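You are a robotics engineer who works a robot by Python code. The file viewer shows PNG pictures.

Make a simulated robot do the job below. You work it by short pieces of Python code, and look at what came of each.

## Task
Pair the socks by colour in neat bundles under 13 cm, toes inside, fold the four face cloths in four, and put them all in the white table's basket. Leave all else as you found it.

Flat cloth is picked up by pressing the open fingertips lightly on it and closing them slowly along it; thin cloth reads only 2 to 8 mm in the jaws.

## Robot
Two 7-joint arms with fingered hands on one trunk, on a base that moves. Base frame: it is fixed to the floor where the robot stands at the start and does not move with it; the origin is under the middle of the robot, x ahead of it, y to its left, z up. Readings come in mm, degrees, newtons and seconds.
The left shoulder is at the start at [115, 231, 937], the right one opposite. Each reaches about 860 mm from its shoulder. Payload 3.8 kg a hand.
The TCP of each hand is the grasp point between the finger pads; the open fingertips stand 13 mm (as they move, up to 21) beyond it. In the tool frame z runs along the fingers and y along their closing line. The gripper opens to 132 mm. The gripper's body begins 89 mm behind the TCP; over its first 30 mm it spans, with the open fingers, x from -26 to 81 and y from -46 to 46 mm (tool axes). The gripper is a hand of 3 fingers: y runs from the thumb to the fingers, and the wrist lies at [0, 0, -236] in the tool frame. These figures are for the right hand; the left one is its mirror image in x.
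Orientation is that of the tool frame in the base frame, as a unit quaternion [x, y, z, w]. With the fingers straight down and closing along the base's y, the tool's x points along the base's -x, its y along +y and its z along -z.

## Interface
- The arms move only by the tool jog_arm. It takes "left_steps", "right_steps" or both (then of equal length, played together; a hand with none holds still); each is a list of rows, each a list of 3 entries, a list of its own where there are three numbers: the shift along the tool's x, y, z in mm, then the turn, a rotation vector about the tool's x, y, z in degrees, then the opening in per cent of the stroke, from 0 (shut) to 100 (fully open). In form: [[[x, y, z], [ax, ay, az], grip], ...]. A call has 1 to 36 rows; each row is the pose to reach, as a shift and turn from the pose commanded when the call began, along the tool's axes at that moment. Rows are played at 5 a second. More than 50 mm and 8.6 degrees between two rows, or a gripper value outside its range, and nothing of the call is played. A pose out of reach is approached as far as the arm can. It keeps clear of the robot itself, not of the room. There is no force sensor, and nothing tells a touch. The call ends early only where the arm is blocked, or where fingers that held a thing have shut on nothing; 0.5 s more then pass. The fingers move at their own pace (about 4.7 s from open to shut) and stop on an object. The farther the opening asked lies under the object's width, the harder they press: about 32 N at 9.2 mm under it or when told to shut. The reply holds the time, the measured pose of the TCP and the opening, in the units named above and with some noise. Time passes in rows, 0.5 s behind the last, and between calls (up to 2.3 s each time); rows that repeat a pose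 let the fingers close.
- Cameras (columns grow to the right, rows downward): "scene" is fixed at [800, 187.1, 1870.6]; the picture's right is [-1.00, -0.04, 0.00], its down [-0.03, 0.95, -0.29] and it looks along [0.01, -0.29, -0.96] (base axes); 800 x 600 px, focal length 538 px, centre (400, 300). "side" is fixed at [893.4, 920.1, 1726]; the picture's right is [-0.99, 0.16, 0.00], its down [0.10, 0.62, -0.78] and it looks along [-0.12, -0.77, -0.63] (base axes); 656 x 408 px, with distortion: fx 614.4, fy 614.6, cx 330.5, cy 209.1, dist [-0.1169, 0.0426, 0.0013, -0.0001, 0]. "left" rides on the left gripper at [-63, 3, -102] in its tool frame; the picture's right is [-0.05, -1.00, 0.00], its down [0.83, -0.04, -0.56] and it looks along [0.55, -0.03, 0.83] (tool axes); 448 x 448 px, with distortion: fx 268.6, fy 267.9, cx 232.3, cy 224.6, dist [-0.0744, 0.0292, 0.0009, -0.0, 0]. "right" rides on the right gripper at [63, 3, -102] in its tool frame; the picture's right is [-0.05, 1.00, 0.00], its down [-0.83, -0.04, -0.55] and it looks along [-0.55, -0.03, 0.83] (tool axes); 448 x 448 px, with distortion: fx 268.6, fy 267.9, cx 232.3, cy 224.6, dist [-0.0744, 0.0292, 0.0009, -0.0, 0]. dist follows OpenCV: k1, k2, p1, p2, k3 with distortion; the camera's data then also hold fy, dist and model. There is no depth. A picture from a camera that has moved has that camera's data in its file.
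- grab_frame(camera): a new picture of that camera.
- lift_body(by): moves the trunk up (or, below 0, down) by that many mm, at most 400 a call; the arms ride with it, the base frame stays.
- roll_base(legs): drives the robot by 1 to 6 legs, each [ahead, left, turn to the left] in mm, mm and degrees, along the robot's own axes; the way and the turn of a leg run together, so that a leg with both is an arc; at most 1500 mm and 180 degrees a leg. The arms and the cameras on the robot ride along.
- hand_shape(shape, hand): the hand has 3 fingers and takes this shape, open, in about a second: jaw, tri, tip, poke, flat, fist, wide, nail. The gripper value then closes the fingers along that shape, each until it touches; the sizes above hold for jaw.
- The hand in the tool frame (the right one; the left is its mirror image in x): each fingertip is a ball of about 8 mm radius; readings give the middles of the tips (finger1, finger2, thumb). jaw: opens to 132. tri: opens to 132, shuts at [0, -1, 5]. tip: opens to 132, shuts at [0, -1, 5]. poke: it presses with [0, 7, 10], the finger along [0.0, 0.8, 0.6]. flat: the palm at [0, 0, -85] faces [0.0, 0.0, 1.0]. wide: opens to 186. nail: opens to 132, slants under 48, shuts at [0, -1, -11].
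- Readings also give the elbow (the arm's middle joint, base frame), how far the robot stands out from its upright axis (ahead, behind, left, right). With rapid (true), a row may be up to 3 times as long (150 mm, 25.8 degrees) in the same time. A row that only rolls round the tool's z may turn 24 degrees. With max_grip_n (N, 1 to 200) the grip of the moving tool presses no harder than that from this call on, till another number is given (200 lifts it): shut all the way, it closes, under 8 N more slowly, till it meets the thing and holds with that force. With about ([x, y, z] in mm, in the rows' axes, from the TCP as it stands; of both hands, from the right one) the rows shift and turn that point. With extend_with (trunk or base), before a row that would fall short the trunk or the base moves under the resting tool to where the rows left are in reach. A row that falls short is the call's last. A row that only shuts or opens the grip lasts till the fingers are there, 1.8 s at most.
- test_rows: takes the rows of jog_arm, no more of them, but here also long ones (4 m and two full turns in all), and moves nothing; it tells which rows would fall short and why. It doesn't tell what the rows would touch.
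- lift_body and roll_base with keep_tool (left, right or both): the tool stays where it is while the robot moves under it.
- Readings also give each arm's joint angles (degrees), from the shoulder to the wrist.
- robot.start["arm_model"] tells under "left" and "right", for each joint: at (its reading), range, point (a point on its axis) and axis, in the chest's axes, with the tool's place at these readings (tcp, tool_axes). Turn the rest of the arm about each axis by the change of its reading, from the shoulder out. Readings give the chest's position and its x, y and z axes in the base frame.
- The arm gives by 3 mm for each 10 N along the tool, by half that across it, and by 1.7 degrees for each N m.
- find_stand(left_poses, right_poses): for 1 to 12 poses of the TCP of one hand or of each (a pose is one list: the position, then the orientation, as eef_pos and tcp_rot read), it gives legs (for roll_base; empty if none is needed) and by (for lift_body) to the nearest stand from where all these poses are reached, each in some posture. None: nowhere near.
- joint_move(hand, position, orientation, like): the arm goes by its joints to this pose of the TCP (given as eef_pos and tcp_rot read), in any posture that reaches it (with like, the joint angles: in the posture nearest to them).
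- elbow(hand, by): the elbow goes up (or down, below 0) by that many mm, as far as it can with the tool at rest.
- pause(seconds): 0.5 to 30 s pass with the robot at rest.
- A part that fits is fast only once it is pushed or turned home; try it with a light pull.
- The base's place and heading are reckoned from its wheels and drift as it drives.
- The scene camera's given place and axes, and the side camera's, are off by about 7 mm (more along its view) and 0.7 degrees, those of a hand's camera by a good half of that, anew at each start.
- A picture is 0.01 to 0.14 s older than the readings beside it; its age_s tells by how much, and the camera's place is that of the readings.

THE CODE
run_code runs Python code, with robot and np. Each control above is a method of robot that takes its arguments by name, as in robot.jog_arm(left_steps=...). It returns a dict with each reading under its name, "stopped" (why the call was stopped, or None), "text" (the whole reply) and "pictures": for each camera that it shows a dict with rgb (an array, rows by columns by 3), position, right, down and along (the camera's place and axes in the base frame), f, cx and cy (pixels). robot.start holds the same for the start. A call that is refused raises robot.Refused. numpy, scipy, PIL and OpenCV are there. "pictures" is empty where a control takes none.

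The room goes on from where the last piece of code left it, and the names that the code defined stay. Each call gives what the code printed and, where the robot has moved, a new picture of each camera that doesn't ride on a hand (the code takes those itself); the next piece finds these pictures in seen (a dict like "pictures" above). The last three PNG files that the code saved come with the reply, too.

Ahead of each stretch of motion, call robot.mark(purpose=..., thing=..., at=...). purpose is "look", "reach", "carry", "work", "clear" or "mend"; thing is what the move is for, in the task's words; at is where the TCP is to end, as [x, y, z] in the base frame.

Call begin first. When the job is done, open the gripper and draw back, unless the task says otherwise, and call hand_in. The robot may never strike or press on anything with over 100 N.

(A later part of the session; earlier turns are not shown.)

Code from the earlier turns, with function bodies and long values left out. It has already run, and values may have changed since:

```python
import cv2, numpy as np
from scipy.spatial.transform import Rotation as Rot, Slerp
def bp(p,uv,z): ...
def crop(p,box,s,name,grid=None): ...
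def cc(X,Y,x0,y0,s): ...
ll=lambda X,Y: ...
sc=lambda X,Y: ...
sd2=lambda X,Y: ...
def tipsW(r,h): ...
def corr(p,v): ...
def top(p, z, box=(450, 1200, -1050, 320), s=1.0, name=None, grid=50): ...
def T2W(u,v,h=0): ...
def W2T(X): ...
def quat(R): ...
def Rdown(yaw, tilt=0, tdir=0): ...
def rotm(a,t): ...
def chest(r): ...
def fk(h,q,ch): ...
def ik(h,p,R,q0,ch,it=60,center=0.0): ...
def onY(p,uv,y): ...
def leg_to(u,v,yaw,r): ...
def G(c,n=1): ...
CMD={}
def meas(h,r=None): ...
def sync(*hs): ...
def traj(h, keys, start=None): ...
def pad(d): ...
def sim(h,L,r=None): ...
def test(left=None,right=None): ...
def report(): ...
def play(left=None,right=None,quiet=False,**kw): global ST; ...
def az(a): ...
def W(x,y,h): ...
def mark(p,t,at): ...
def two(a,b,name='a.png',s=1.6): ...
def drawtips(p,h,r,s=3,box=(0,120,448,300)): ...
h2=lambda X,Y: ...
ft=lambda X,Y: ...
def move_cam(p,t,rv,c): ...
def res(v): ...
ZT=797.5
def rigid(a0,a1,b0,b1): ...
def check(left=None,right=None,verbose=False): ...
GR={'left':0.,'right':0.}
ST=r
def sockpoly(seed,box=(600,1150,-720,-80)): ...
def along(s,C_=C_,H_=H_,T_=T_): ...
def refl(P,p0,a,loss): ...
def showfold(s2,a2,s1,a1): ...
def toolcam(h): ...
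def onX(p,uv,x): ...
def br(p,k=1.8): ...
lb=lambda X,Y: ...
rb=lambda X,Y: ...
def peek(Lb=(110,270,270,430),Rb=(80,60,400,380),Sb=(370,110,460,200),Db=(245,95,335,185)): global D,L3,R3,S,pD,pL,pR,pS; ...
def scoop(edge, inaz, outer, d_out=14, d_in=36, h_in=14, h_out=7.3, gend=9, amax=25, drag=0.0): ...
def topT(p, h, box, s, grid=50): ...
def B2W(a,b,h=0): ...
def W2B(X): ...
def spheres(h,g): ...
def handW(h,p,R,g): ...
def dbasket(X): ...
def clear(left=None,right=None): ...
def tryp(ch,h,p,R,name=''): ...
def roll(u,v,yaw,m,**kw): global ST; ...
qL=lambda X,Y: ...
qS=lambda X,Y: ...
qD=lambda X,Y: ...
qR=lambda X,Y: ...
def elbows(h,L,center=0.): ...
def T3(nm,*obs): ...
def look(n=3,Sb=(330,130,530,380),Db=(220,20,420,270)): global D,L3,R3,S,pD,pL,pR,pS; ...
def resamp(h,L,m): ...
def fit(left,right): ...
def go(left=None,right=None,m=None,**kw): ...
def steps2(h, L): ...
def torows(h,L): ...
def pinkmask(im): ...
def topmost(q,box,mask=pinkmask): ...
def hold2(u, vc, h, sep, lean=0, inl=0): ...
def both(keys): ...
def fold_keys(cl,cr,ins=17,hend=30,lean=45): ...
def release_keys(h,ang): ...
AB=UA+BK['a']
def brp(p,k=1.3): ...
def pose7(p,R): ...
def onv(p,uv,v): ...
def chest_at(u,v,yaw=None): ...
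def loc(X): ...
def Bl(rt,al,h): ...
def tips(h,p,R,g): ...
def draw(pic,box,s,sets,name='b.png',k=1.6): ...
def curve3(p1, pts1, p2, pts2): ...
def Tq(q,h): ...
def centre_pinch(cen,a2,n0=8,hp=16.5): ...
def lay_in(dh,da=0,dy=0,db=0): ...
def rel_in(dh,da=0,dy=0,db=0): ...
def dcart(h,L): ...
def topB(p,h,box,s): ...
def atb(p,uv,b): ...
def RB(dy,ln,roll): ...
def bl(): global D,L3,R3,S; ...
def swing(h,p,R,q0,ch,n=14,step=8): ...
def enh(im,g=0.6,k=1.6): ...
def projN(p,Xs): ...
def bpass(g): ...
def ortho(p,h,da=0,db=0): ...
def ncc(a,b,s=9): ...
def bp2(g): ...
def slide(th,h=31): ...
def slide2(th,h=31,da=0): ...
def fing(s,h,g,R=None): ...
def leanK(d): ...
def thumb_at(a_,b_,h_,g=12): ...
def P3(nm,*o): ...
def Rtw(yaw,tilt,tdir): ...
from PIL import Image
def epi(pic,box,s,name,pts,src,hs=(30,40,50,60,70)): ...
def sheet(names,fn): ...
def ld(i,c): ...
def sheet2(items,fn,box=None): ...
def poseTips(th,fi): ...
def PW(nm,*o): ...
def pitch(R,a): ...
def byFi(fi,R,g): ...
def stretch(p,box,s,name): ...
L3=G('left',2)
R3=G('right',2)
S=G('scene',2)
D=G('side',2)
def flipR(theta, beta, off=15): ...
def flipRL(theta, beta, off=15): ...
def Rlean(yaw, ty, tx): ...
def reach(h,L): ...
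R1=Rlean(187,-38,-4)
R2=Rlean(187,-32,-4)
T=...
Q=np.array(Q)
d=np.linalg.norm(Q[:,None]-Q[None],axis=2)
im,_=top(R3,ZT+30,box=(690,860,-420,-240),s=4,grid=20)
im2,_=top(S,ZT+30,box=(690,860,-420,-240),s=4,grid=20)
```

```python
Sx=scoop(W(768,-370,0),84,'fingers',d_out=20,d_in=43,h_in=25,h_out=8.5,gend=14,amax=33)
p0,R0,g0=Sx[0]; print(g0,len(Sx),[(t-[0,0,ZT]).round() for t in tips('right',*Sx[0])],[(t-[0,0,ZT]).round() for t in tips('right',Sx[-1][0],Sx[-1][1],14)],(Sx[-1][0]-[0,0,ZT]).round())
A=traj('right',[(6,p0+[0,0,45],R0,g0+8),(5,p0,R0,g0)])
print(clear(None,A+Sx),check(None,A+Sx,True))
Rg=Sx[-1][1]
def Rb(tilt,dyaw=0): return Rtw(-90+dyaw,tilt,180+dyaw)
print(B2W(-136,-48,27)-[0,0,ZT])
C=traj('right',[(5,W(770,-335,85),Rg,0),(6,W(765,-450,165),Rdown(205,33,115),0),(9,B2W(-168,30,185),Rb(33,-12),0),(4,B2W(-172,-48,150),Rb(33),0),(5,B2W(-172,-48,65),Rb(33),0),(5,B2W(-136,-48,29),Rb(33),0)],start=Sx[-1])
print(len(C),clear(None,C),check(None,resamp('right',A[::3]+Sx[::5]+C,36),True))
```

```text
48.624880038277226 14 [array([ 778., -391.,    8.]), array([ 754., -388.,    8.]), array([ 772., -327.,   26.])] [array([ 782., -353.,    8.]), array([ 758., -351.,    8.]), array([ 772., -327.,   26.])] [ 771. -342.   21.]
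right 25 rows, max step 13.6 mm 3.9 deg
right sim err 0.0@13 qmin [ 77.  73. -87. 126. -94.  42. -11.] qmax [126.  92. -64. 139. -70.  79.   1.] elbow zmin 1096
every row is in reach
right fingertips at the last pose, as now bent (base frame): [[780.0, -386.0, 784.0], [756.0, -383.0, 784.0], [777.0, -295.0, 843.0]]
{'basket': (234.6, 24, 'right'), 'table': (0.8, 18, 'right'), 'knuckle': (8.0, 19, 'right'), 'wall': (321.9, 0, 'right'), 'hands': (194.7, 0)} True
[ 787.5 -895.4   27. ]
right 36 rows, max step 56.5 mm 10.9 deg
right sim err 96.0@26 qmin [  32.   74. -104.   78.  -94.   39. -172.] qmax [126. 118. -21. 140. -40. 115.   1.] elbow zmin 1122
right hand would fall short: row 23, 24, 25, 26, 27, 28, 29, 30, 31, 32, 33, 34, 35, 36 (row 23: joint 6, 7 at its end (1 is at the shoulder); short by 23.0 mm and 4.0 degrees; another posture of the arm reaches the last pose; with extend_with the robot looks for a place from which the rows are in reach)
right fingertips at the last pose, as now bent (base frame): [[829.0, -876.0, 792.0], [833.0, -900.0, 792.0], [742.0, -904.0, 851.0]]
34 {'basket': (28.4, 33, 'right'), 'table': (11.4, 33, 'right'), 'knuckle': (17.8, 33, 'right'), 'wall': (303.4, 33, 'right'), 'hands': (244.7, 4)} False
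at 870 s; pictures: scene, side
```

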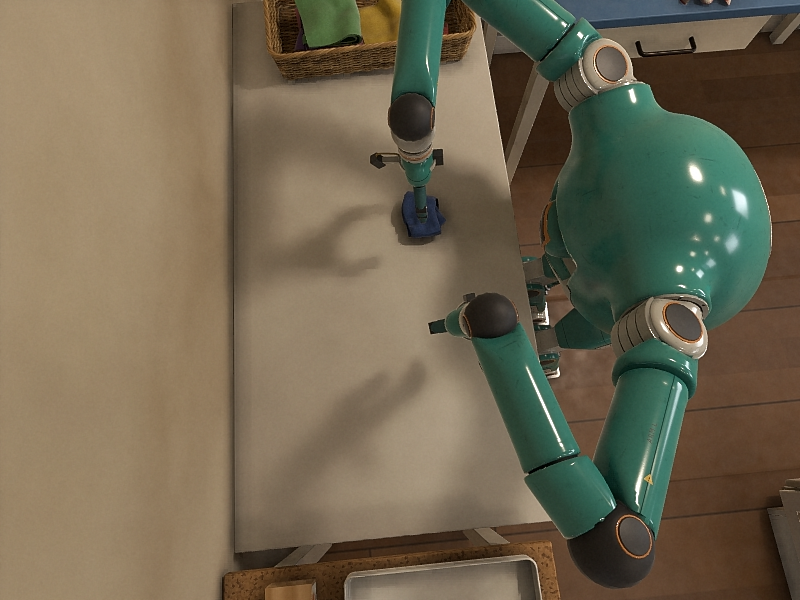

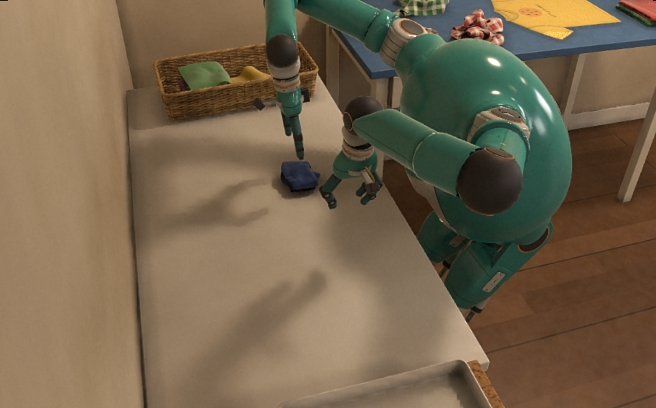

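```python
Sx=scoop(W(768,-275,0),-90,'thumb',d_out=18,d_in=55,h_in=25,h_out=8.5,gend=14,amax=33)
p0,R0,g0=Sx[0]; print(g0,len(Sx),[(t-[0,0,ZT]).round() for t in tips('right',*Sx[0])],[(t-[0,0,ZT]).round() for t in tips('right',Sx[-1][0],Sx[-1][1],14)],(Sx[-1][0]-[0,0,ZT]).round())
A=traj('right',[(5,p0+[0,0,48],R0,g0+10),(5,p0,R0,g0)])
print(clear(None,A+Sx),check(None,A+Sx,True))
Rg=Sx[-1][1]
def Rb(tilt,dyaw=0): return Rtw(90+dyaw,tilt,180+dyaw)
for tl in (30,22):
    C=traj('right',[(5,W(768,-322,70),Rdown(180,24,-90),0),(6,W(765,-440,160),Rdown(165,10,-105),0),(9,B2W(-165,30,185),Rb(10,10),0),(4,B2W(-172,-50,150),Rb(14),0),(5,B2W(-174,-52,65),Rb(tl-4),0),(5,B2W(-149,-52,29),Rb(tl),0)],start=Sx[-1])
    print(len(C),clear(None,C),check(None,resamp('right',A[::3]+Sx[::5]+C,36),True))
```

```text
58.34149918327398 16 [array([ 780., -330.,   24.]), array([ 756., -330.,   24.]), array([ 768., -257.,    8.])] [array([ 780., -330.,   24.]), array([ 756., -330.,   24.]), array([ 768., -304.,    8.])] [ 768. -315.   20.]
right 26 rows, max step 15.6 mm 4.1 deg
right sim err 0.0@1 qmin [ 122.   37. -106.  111.  -85.   82.   -4.] qmax [129.  67. -88. 124. -70.  92.  13.] elbow zmin 1149
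every row is in reach
right fingertips at the last pose, as now bent (base frame): [[782.0, -363.0, 842.0], [758.0, -363.0, 841.0], [770.0, -272.0, 784.0]]
{'basket': (327.8, 0, 'right'), 'table': (-0.2, 9, 'right'), 'knuckle': (7.3, 20, 'right'), 'wall': (320.0, 0, 'right'), 'hands': (85.6, 20)} True
right 36 rows, max step 59.1 mm 15.3 deg
right sim err 0.0@31 qmin [  65.   37. -105.   54.  -84.   82.  -31.] qmax [134. 129. -67. 132. -67. 103.  13.] elbow zmin 1108
every row is in reach
right fingertips at the last pose, as now bent (base frame): [[731.0, -922.0, 849.0], [726.0, -899.0, 848.0], [821.0, -894.0, 795.0]]
34 {'basket': (5.1, 33, 'right'), 'table': (9.4, 0, 'right'), 'knuckle': (16.7, 0, 'right'), 'wall': (326.8, 33, 'right'), 'hands': (87.6, 0)} True
right 36 rows, max step 59.1 mm 15.3 deg
right sim err 0.0@30 qmin [  62.   37. -105.   61.  -84.   82.  -31.] qmax [134. 129. -67. 132. -66. 103.  13.] elbow zmin 1131
every row is in reach
right fingertips at the last pose, as now bent (base frame): [[728.0, -923.0, 842.0], [723.0, -899.0, 841.0], [825.0, -893.0, 801.0]]
34 {'basket': (11.3, 33, 'right'), 'table': (9.4, 0, 'right'), 'knuckle': (16.7, 0, 'right'), 'wall': (327.5, 0, 'right'), 'hands': (87.6, 0)} True
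at 870 s; pictures: scene, side
```

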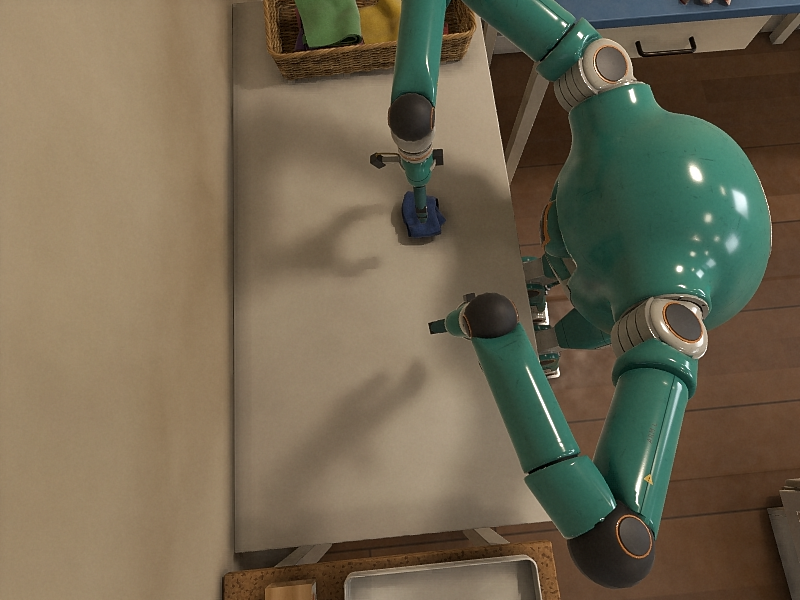

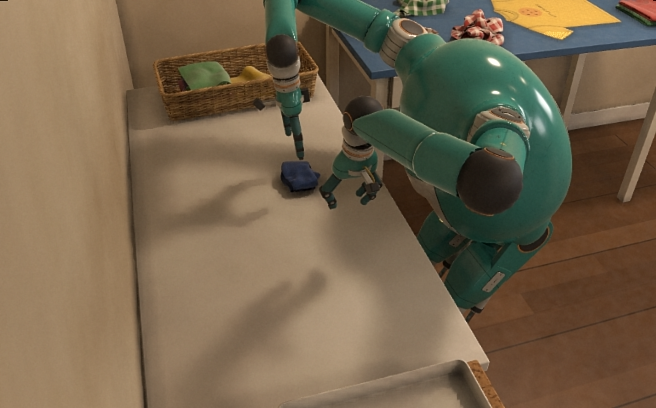

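```python
r=go(None,A+Sx,('reach','blue socks'),max_grip_n=10)
peek(Lb=(160,220,290,350),Rb=(60,20,400,360),Sb=(375,165,480,270),Db=(260,140,340,220))
```

```text
clear {'basket': (327.8, 0, 'right'), 'table': (-0.2, 9, 'right'), 'knuckle': (7.3, 20, 'right'), 'wall': (320.0, 0, 'right'), 'hands': (85.6, 20)}
left T [ 166.2 -363.   145.9] W [700.5 -59.8 943.4] err [0.5 0.2 0.9] rot 0.4 w 48.4 tips [[-12.7, 32.7, 4.5], [12.4, 34.1, 5.3], [-0.3, -34.1, 4.2]] q [135.  86. -92. 140. -68.  66.  85.] elb [564.9, 267.1, 1212.1]
right T [ 200.6 -624.    20.6] W [ 769.4 -313.9  818.1] err [1.4 0.6 0.2] rot 0.1 w 10.4 tips [[11.9, 10.5, 3.6], [-11.9, 13.0, 5.4], [0.1, -9.7, 1.7]] q [ 128.   37. -105.  111.  -77.   92.   12.] elb [805.9, -446.1, 1161.0]
t 875.6 chest [413.1, -237.6, 1079.1]
at 876 s; pictures: scene, side, a.png, b.png
```

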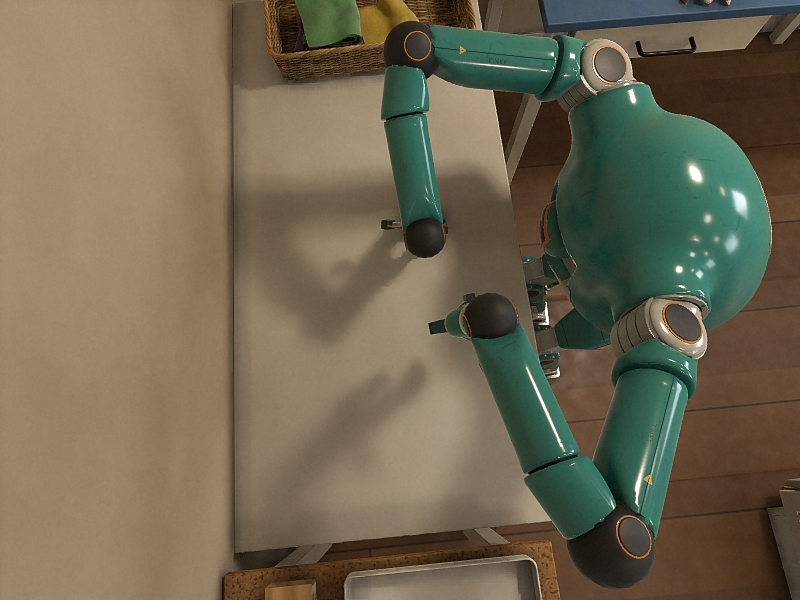

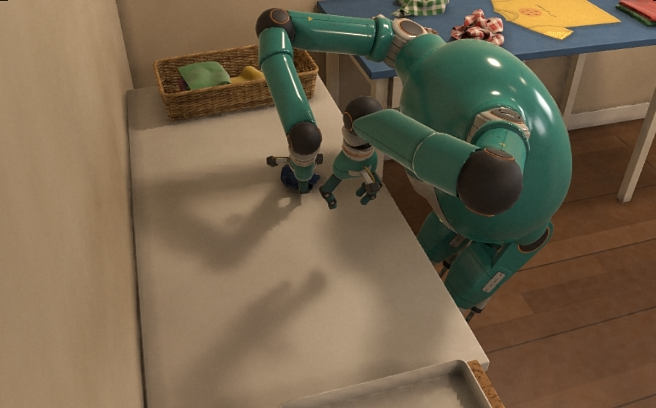

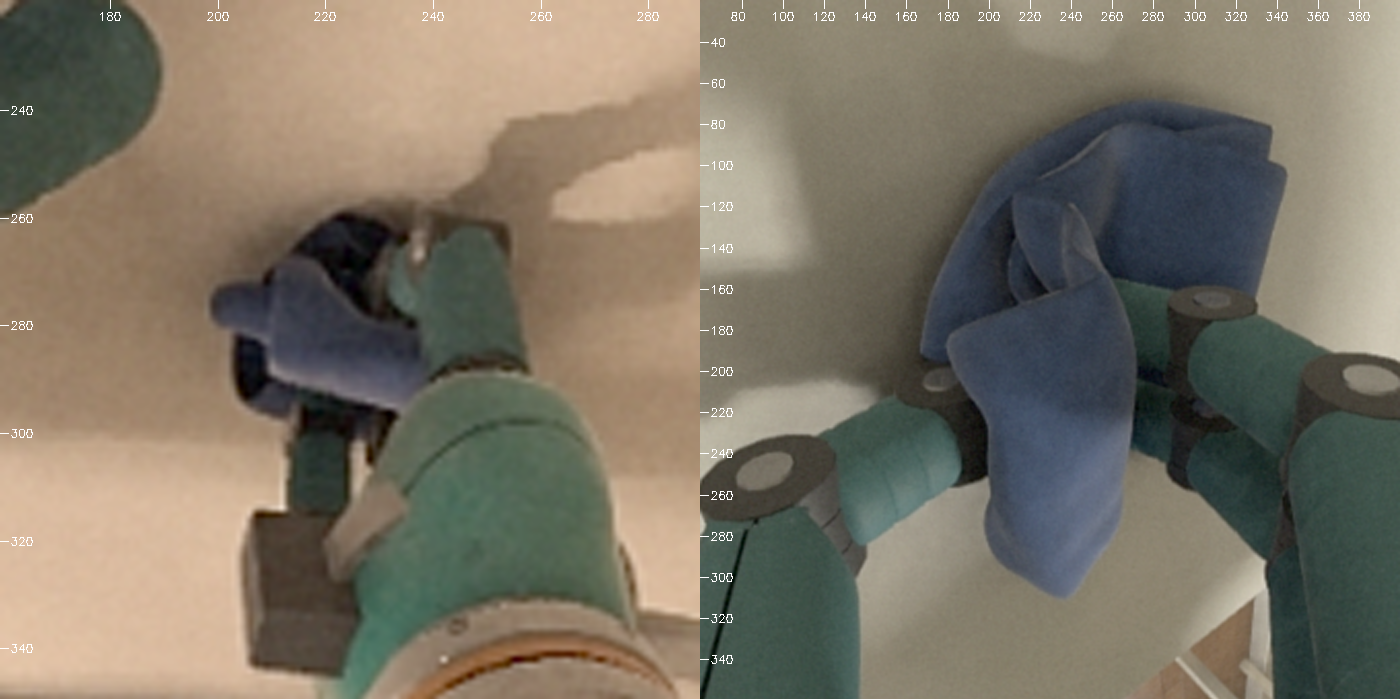

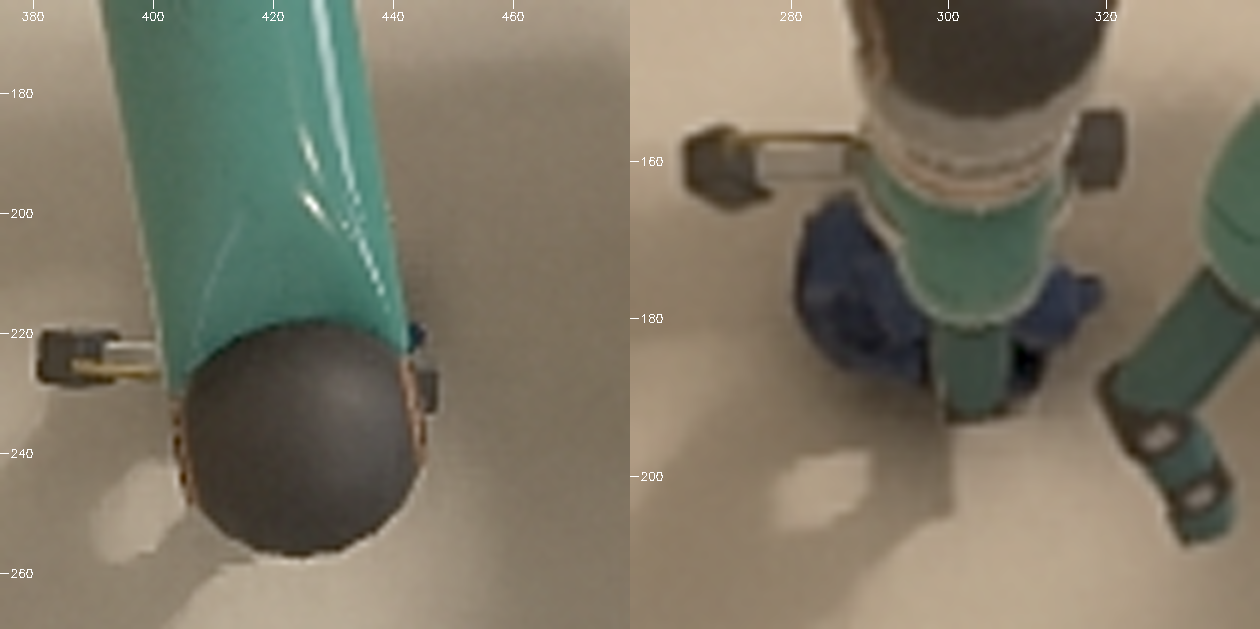

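```python
print(ST['time_s'], ST['right_eef_pos'], ST['right_width'], (CMD['right'][0]-[0,0,ZT]).round(), GR)
L3=G('left',3);R3=G('right',3)
a=crop(br(L3,2.2),(190,245,260,315),10,'b.png',20); b=crop(br(R3,2.0),(140,50,360,270),700/220,'b.png',20)
Image.fromarray(np.hstack([a[:699],b[:699]])).save('a.png')
```

```text
875.6 [769.4, -313.9, 818.1] 10.4 [ 768. -315.   20.] {'left': 50.0, 'right': 0.0}
at 876 s; pictures: b.png, a.png
```

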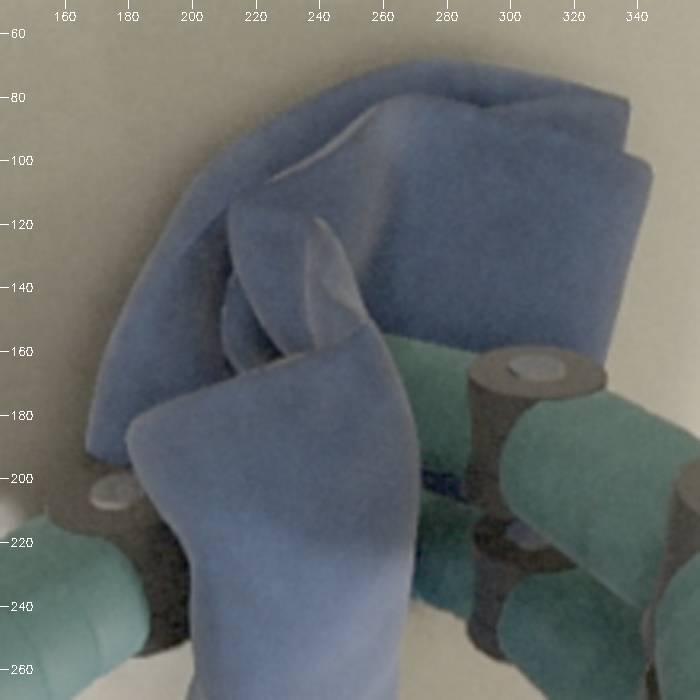

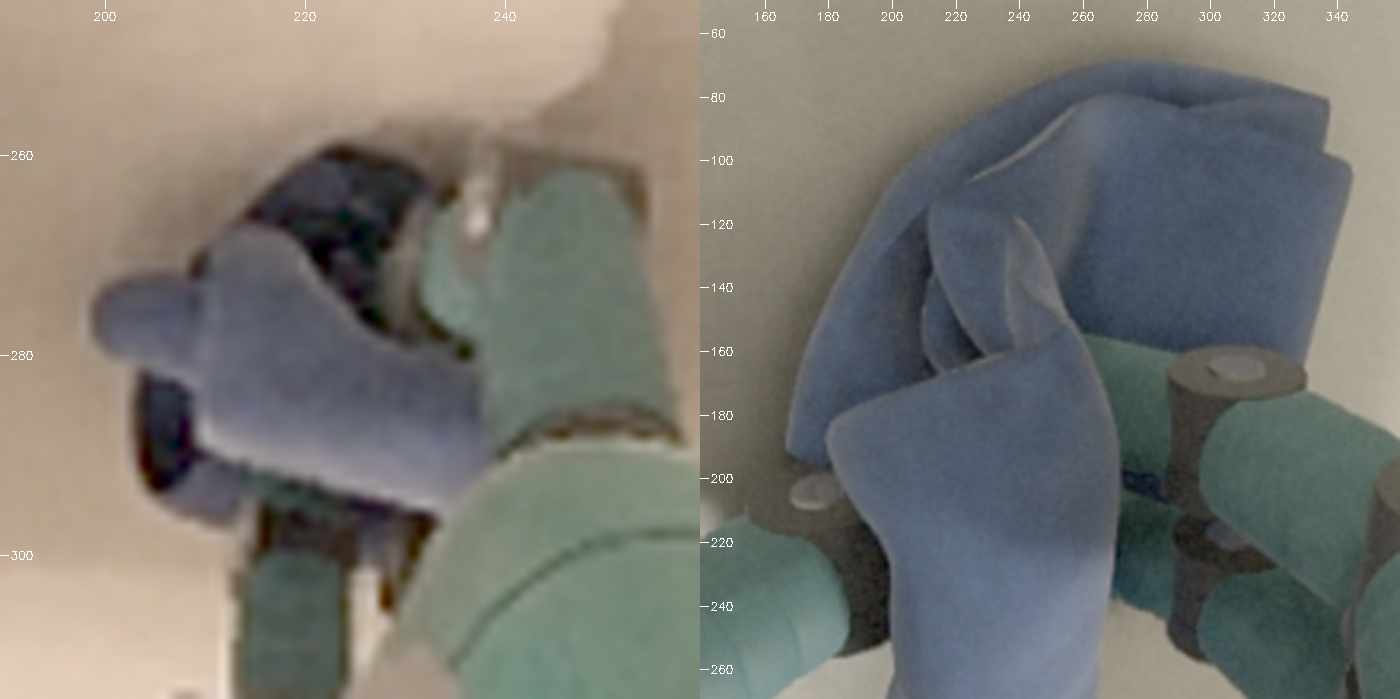

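```python
C=traj('right',[(5,W(768,-326,62),Rdown(180,22,-90),0)])
r=go(None,C,('carry','blue socks'))
peek(Lb=(160,220,290,350),Rb=(60,20,400,360),Sb=(375,165,480,270),Db=(260,140,340,220))
```

```text
clear {'basket': (358.6, 4, 'right'), 'table': (9.7, 0, 'right'), 'knuckle': (17.1, 0, 'right'), 'wall': (327.7, 0, 'right'), 'hands': (89.3, 0)}
left T [ 166.2 -363.   145.7] W [700.5 -59.8 943.2] err [0.5 0.2 0.7] rot 0.4 w 48.4 tips [[-12.7, 32.7, 4.5], [12.4, 34.1, 5.3], [-0.3, -34.1, 4.2]] q [135.  86. -92. 140. -68.  66.  85.] elb [564.9, 266.9, 1214.1]
right T [ 198.9 -635.9   61.4] W [ 769.3 -326.   858.9] err [ 1.3 -0.  -0.6] rot 0.1 w 9.6 tips [[11.5, 9.7, 3.3], [-11.3, 12.0, 4.2], [0.1, -9.7, 1.7]] q [ 131.   50. -101.  120.  -76.   88.   10.] elb [792.9, -512.0, 1195.0]
t 877.6 chest [412.6, -237.7, 1080.8]
at 878 s; pictures: scene, side, a.png, b.png
```

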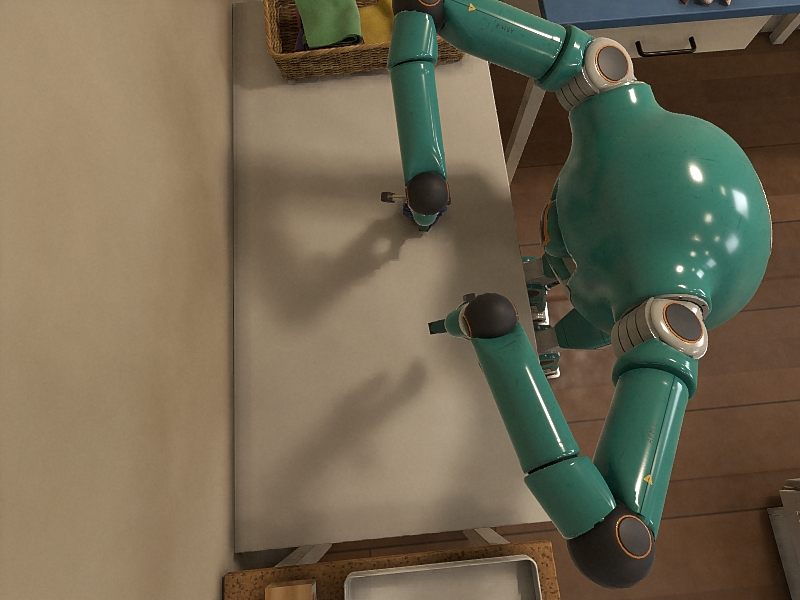

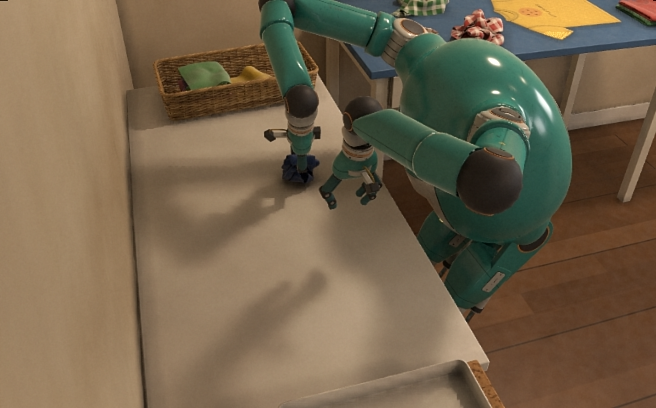

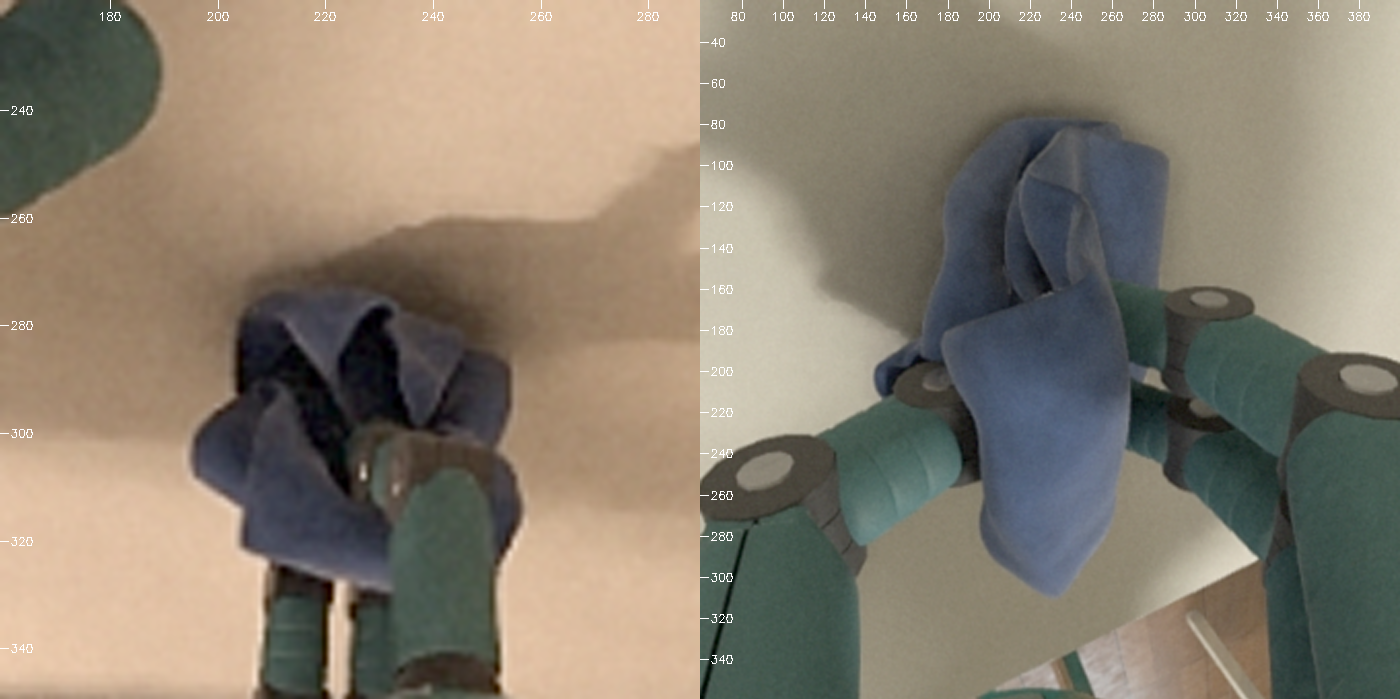

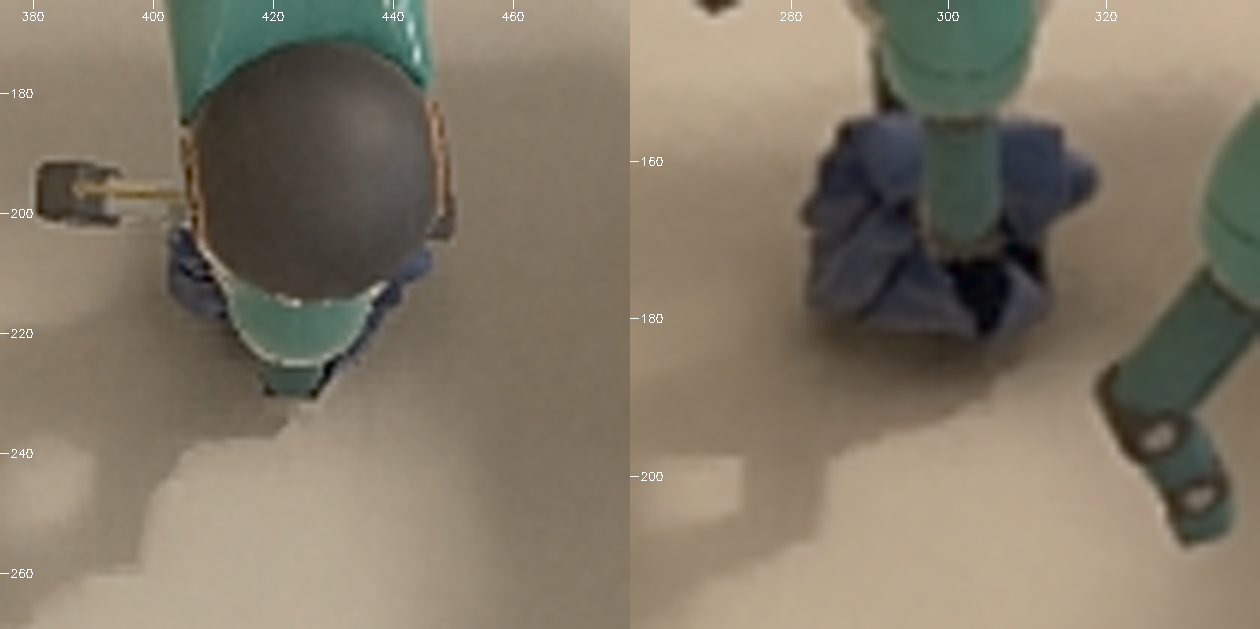

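```python
def Rb(tilt,dyaw=0,side=0):
    # thumb toward the basket's front, fingers lean toward the near wall; side: wrist leans toward +b
    return Rot.from_rotvec(-np.radians(side)*az(AB)).as_matrix()@Rtw(90+dyaw,tilt,180+dyaw)
print(Rb(20,0,8)[:,2].round(2))
C=traj('right',[(7,W(765,-440,165),Rdown(164,12,-106),0),(11,B2W(-160,30,190),Rb(12,10,3),0),(5,B2W(-165,-50,160),Rb(16,0,5),0)])
r=go(None,C,('carry','blue socks'))
L3=G('left',2);R3=G('right',2);S=G('scene',2);D=G('side',2)
Image.fromarray(np.hstack([cv2.resize(br(R3,1.5),None,fx=1.6,fy=1.6),cv2.resize(br(L3,1.5),None,fx=1.6,fy=1.6)])).save('a.png')
a=crop(br(S,1.5),(360,0,490,90),7,'b.png',20); b=crop(br(D,1.5),(230,10,330,110),6.3,'b.png',20); Image.fromarray(np.hstack([a[:629],b[:629]])).save('b.png')
```

```text
[-0.3 -0.2 -0.9]
clear {'basket': (69.0, 22, 'right'), 'table': (56.4, 0, 'right'), 'knuckle': (67.7, 0, 'right'), 'wall': (332.1, 0, 'right'), 'hands': (135.5, 0)}
left T [ 166.3 -363.1  145.8] W [700.7 -59.9 943.3] err [0.7 0.1 0.8] rot 0.4 w 48.4 tips [[-12.7, 32.7, 4.5], [12.4, 34.1, 5.3], [-0.3, -34.1, 4.2]] q [135.  86. -92. 140. -68.  66.  85.] elb [565.0, 266.9, 1211.9]
right T [  113.5 -1206.4   159.5] W [ 760.6 -902.8  957. ] err [ 1.3 -0.4 -0.5] rot 0.2 w 8.8 tips [[12.4, 8.6, 3.8], [-11.8, 11.1, 4.6], [0.1, -9.7, 1.7]] q [111. 119. -92.  73. -84. 103. -25.] elb [539.2, -772.1, 1173.9]
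t 882.7 chest [413.3, -237.9, 1079.3]
at 884 s; pictures: scene, side, a.png, b.png
```

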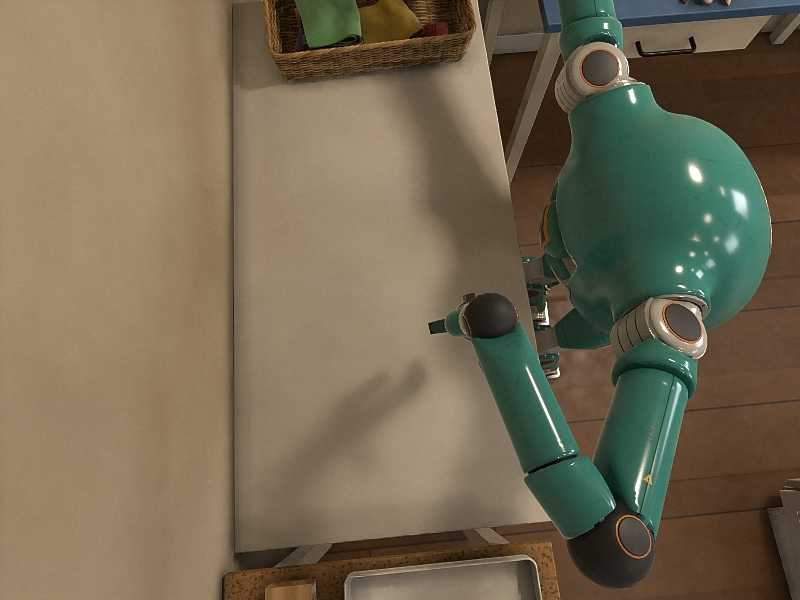

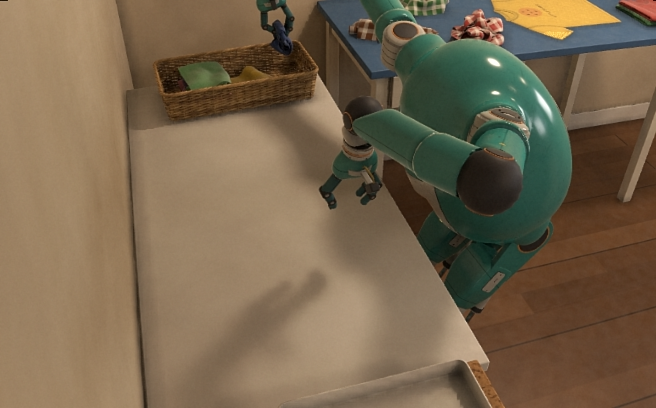

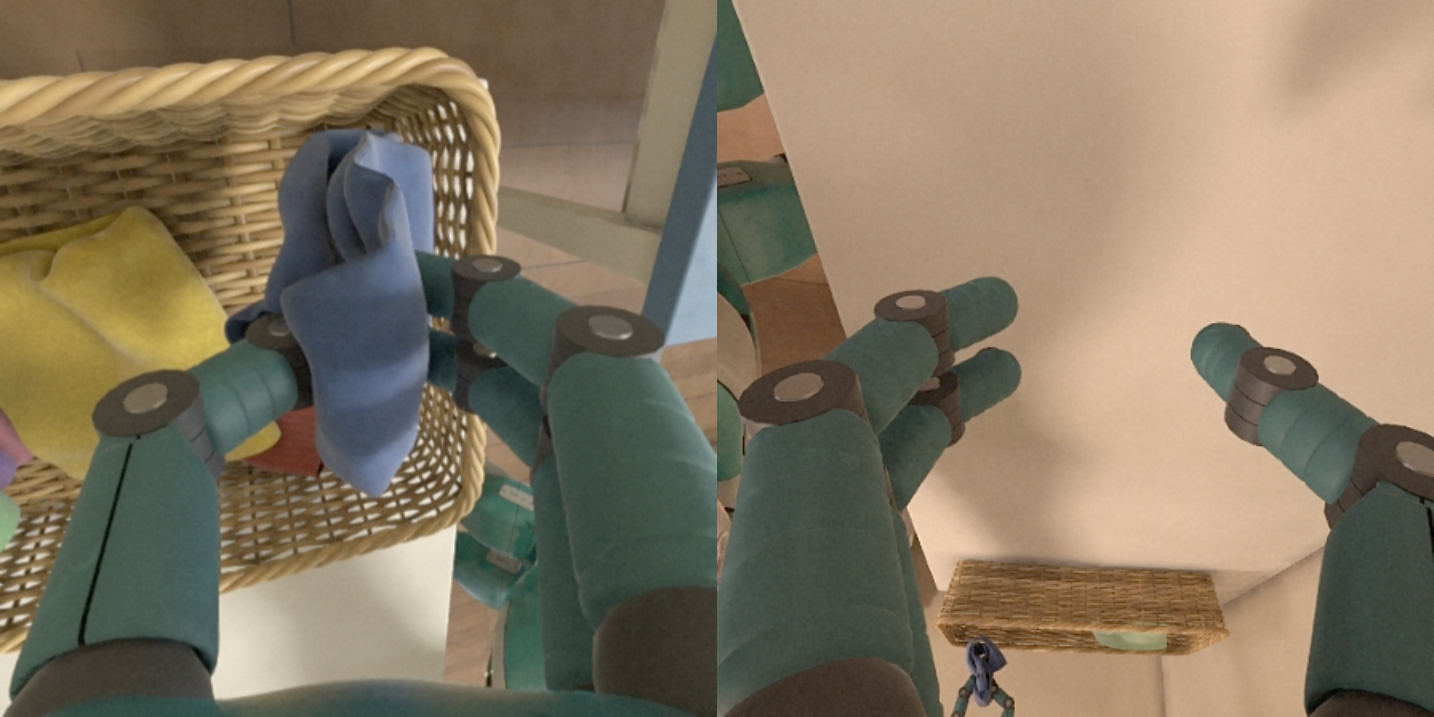

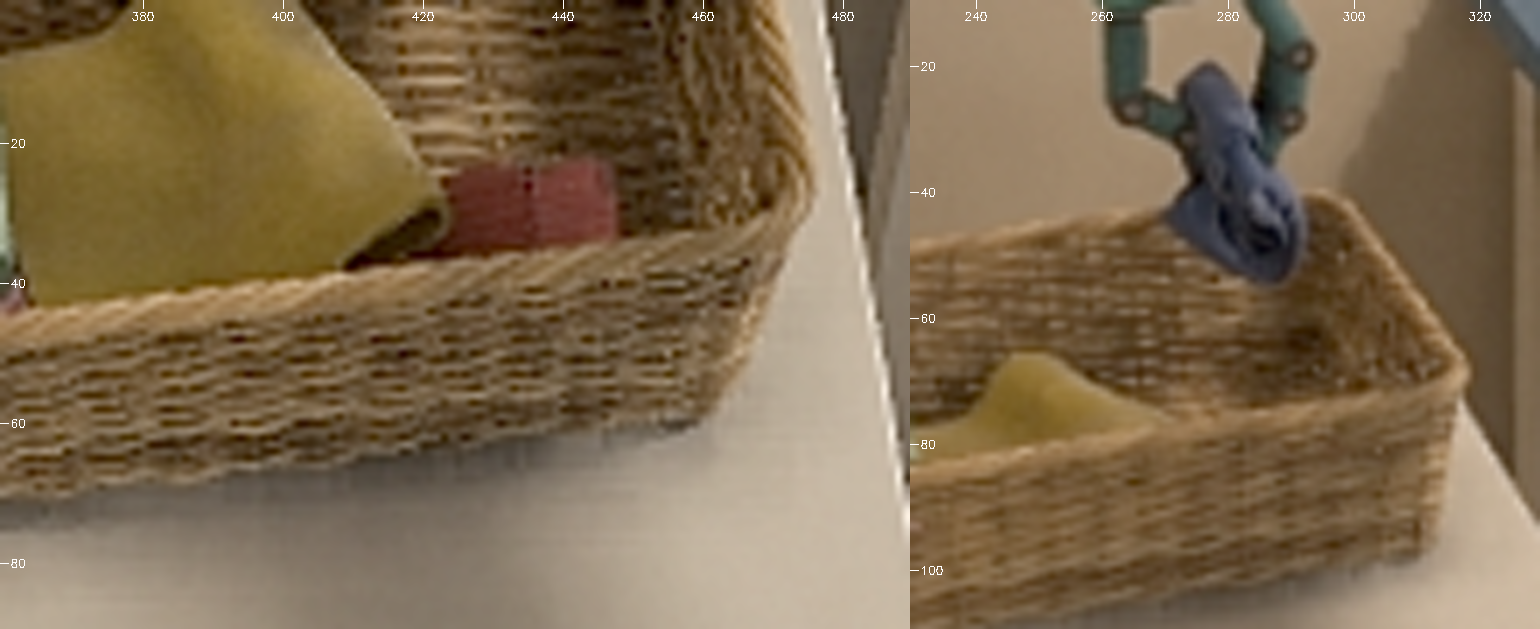

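```python
pr=lambda X,Y:(X/1.6,Y/1.6); pl=lambda X,Y:((X-717)/1.6,Y/1.6); pd=lambda X,Y:cc(X-910,Y,230,10,6.3)
P3('loop bottom',(D,pd(1268,283)),(L3,pl(983,640)))
P3('nose top',(D,pd(1208,63)),(L3,pl(987,704)),(R3,pr(372,495)))
P3('pouch',(D,pd(1168,218)),(R3,pr(226,330)))
for u in ((430,155),(330,130),(372,132)):
    print(u,[W2B(bp(R3,pr(*u),ZT+h)).round() for h in (105,120,140)])
for u in ((145,207),(226,310),(280,437)): print('yellow',W2B(bp(R3,pr(*u),ZT+22)).round())
D1=traj('right',[(5,B2W(-172,-48,72),Rb(22,0,6),0),(3,B2W(-165,-48,50),Rb(27,0,6),0),(3,B2W(-148,-48,30),Rb(31,0,6),0)])
print(clear(None,D1),check(None,D1)); print([W2B(t).round() for t in tips('right',D1[-1][0],D1[-1][1],9)])
```

```text
loop bottom [-168.    1.  109.] [2.1, 2.1]
nose top [-150.  -37.  204.] [5.5, 6.6, 3.2]
pouch [-124.  -44.  129.] [4.1, 4.1]
(430, 155) [array([-202.,  -89.,  105.]), array([-196.,  -90.,  120.]), array([-188.,  -91.,  140.])]
(330, 130) [array([-166., -100.,  105.]), array([-163., -100.,  120.]), array([-159., -100.,  140.])]
(372, 132) [array([-181.,  -98.,  105.]), array([-176.,  -98.,  120.]), array([-171.,  -98.,  140.])]
yellow [-84. -74.  22.]
yellow [-110.  -13.   22.]
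yellow [-124.   85.   22.]
{'basket': (14.7, 10, 'right'), 'table': (12.6, 10, 'right'), 'knuckle': (19.8, 10, 'right'), 'wall': (323.3, 10, 'right'), 'hands': (744.6, 4)} True
[array([-161.,  -60.,   33.]), array([-161.,  -36.,   31.]), array([-139.,  -49.,   20.])]
at 886 s; pictures: scene, side
```

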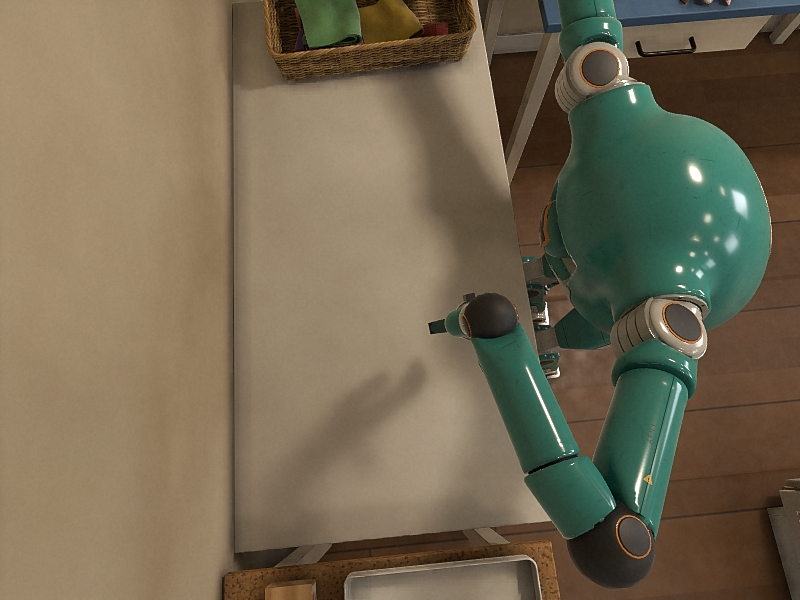

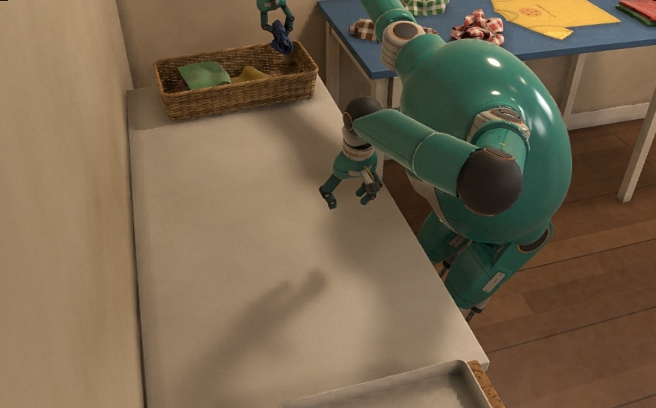

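```python
D1=traj('right',[(5,B2W(-176,-47,74),Rb(24,0,6),0),(3,B2W(-171,-47,52),Rb(29,0,6),0),(3,B2W(-151,-47,30),Rb(32,0,6),0)])
r=go(None,D1,('carry','blue socks'))
bl()
```

```text
clear {'basket': (14.2, 10, 'right'), 'table': (12.5, 10, 'right'), 'knuckle': (19.3, 10, 'right'), 'wall': (322.8, 10, 'right'), 'hands': (743.9, 4)}
left T [ 165.9 -362.7  145.6] W [700.2 -59.6 943.1] err [0.2 0.4 0.6] rot 0.4 w 48.4 tips [[-12.7, 32.7, 4.5], [12.4, 34.1, 5.3], [-0.3, -34.1, 4.2]] q [135.  86. -92. 140. -68.  66.  85.] elb [565.0, 266.9, 1213.1]
right T [  127.3 -1202.6    30.4] W [ 773.8 -897.1  827.9] err [ 1.3 -0.1  0.4] rot 0.3 w 9.0 tips [[11.9, 9.8, 5.0], [-11.9, 12.4, 4.4], [0.1, -9.7, 1.7]] q [ 102.   99. -111.   61.  -76.   92.  -22.] elb [637.0, -748.9, 1139.0]
t 889.5 chest [412.7, -237.6, 1079.8]
at 890 s; pictures: scene, side, a.png, b.png, c.png
```

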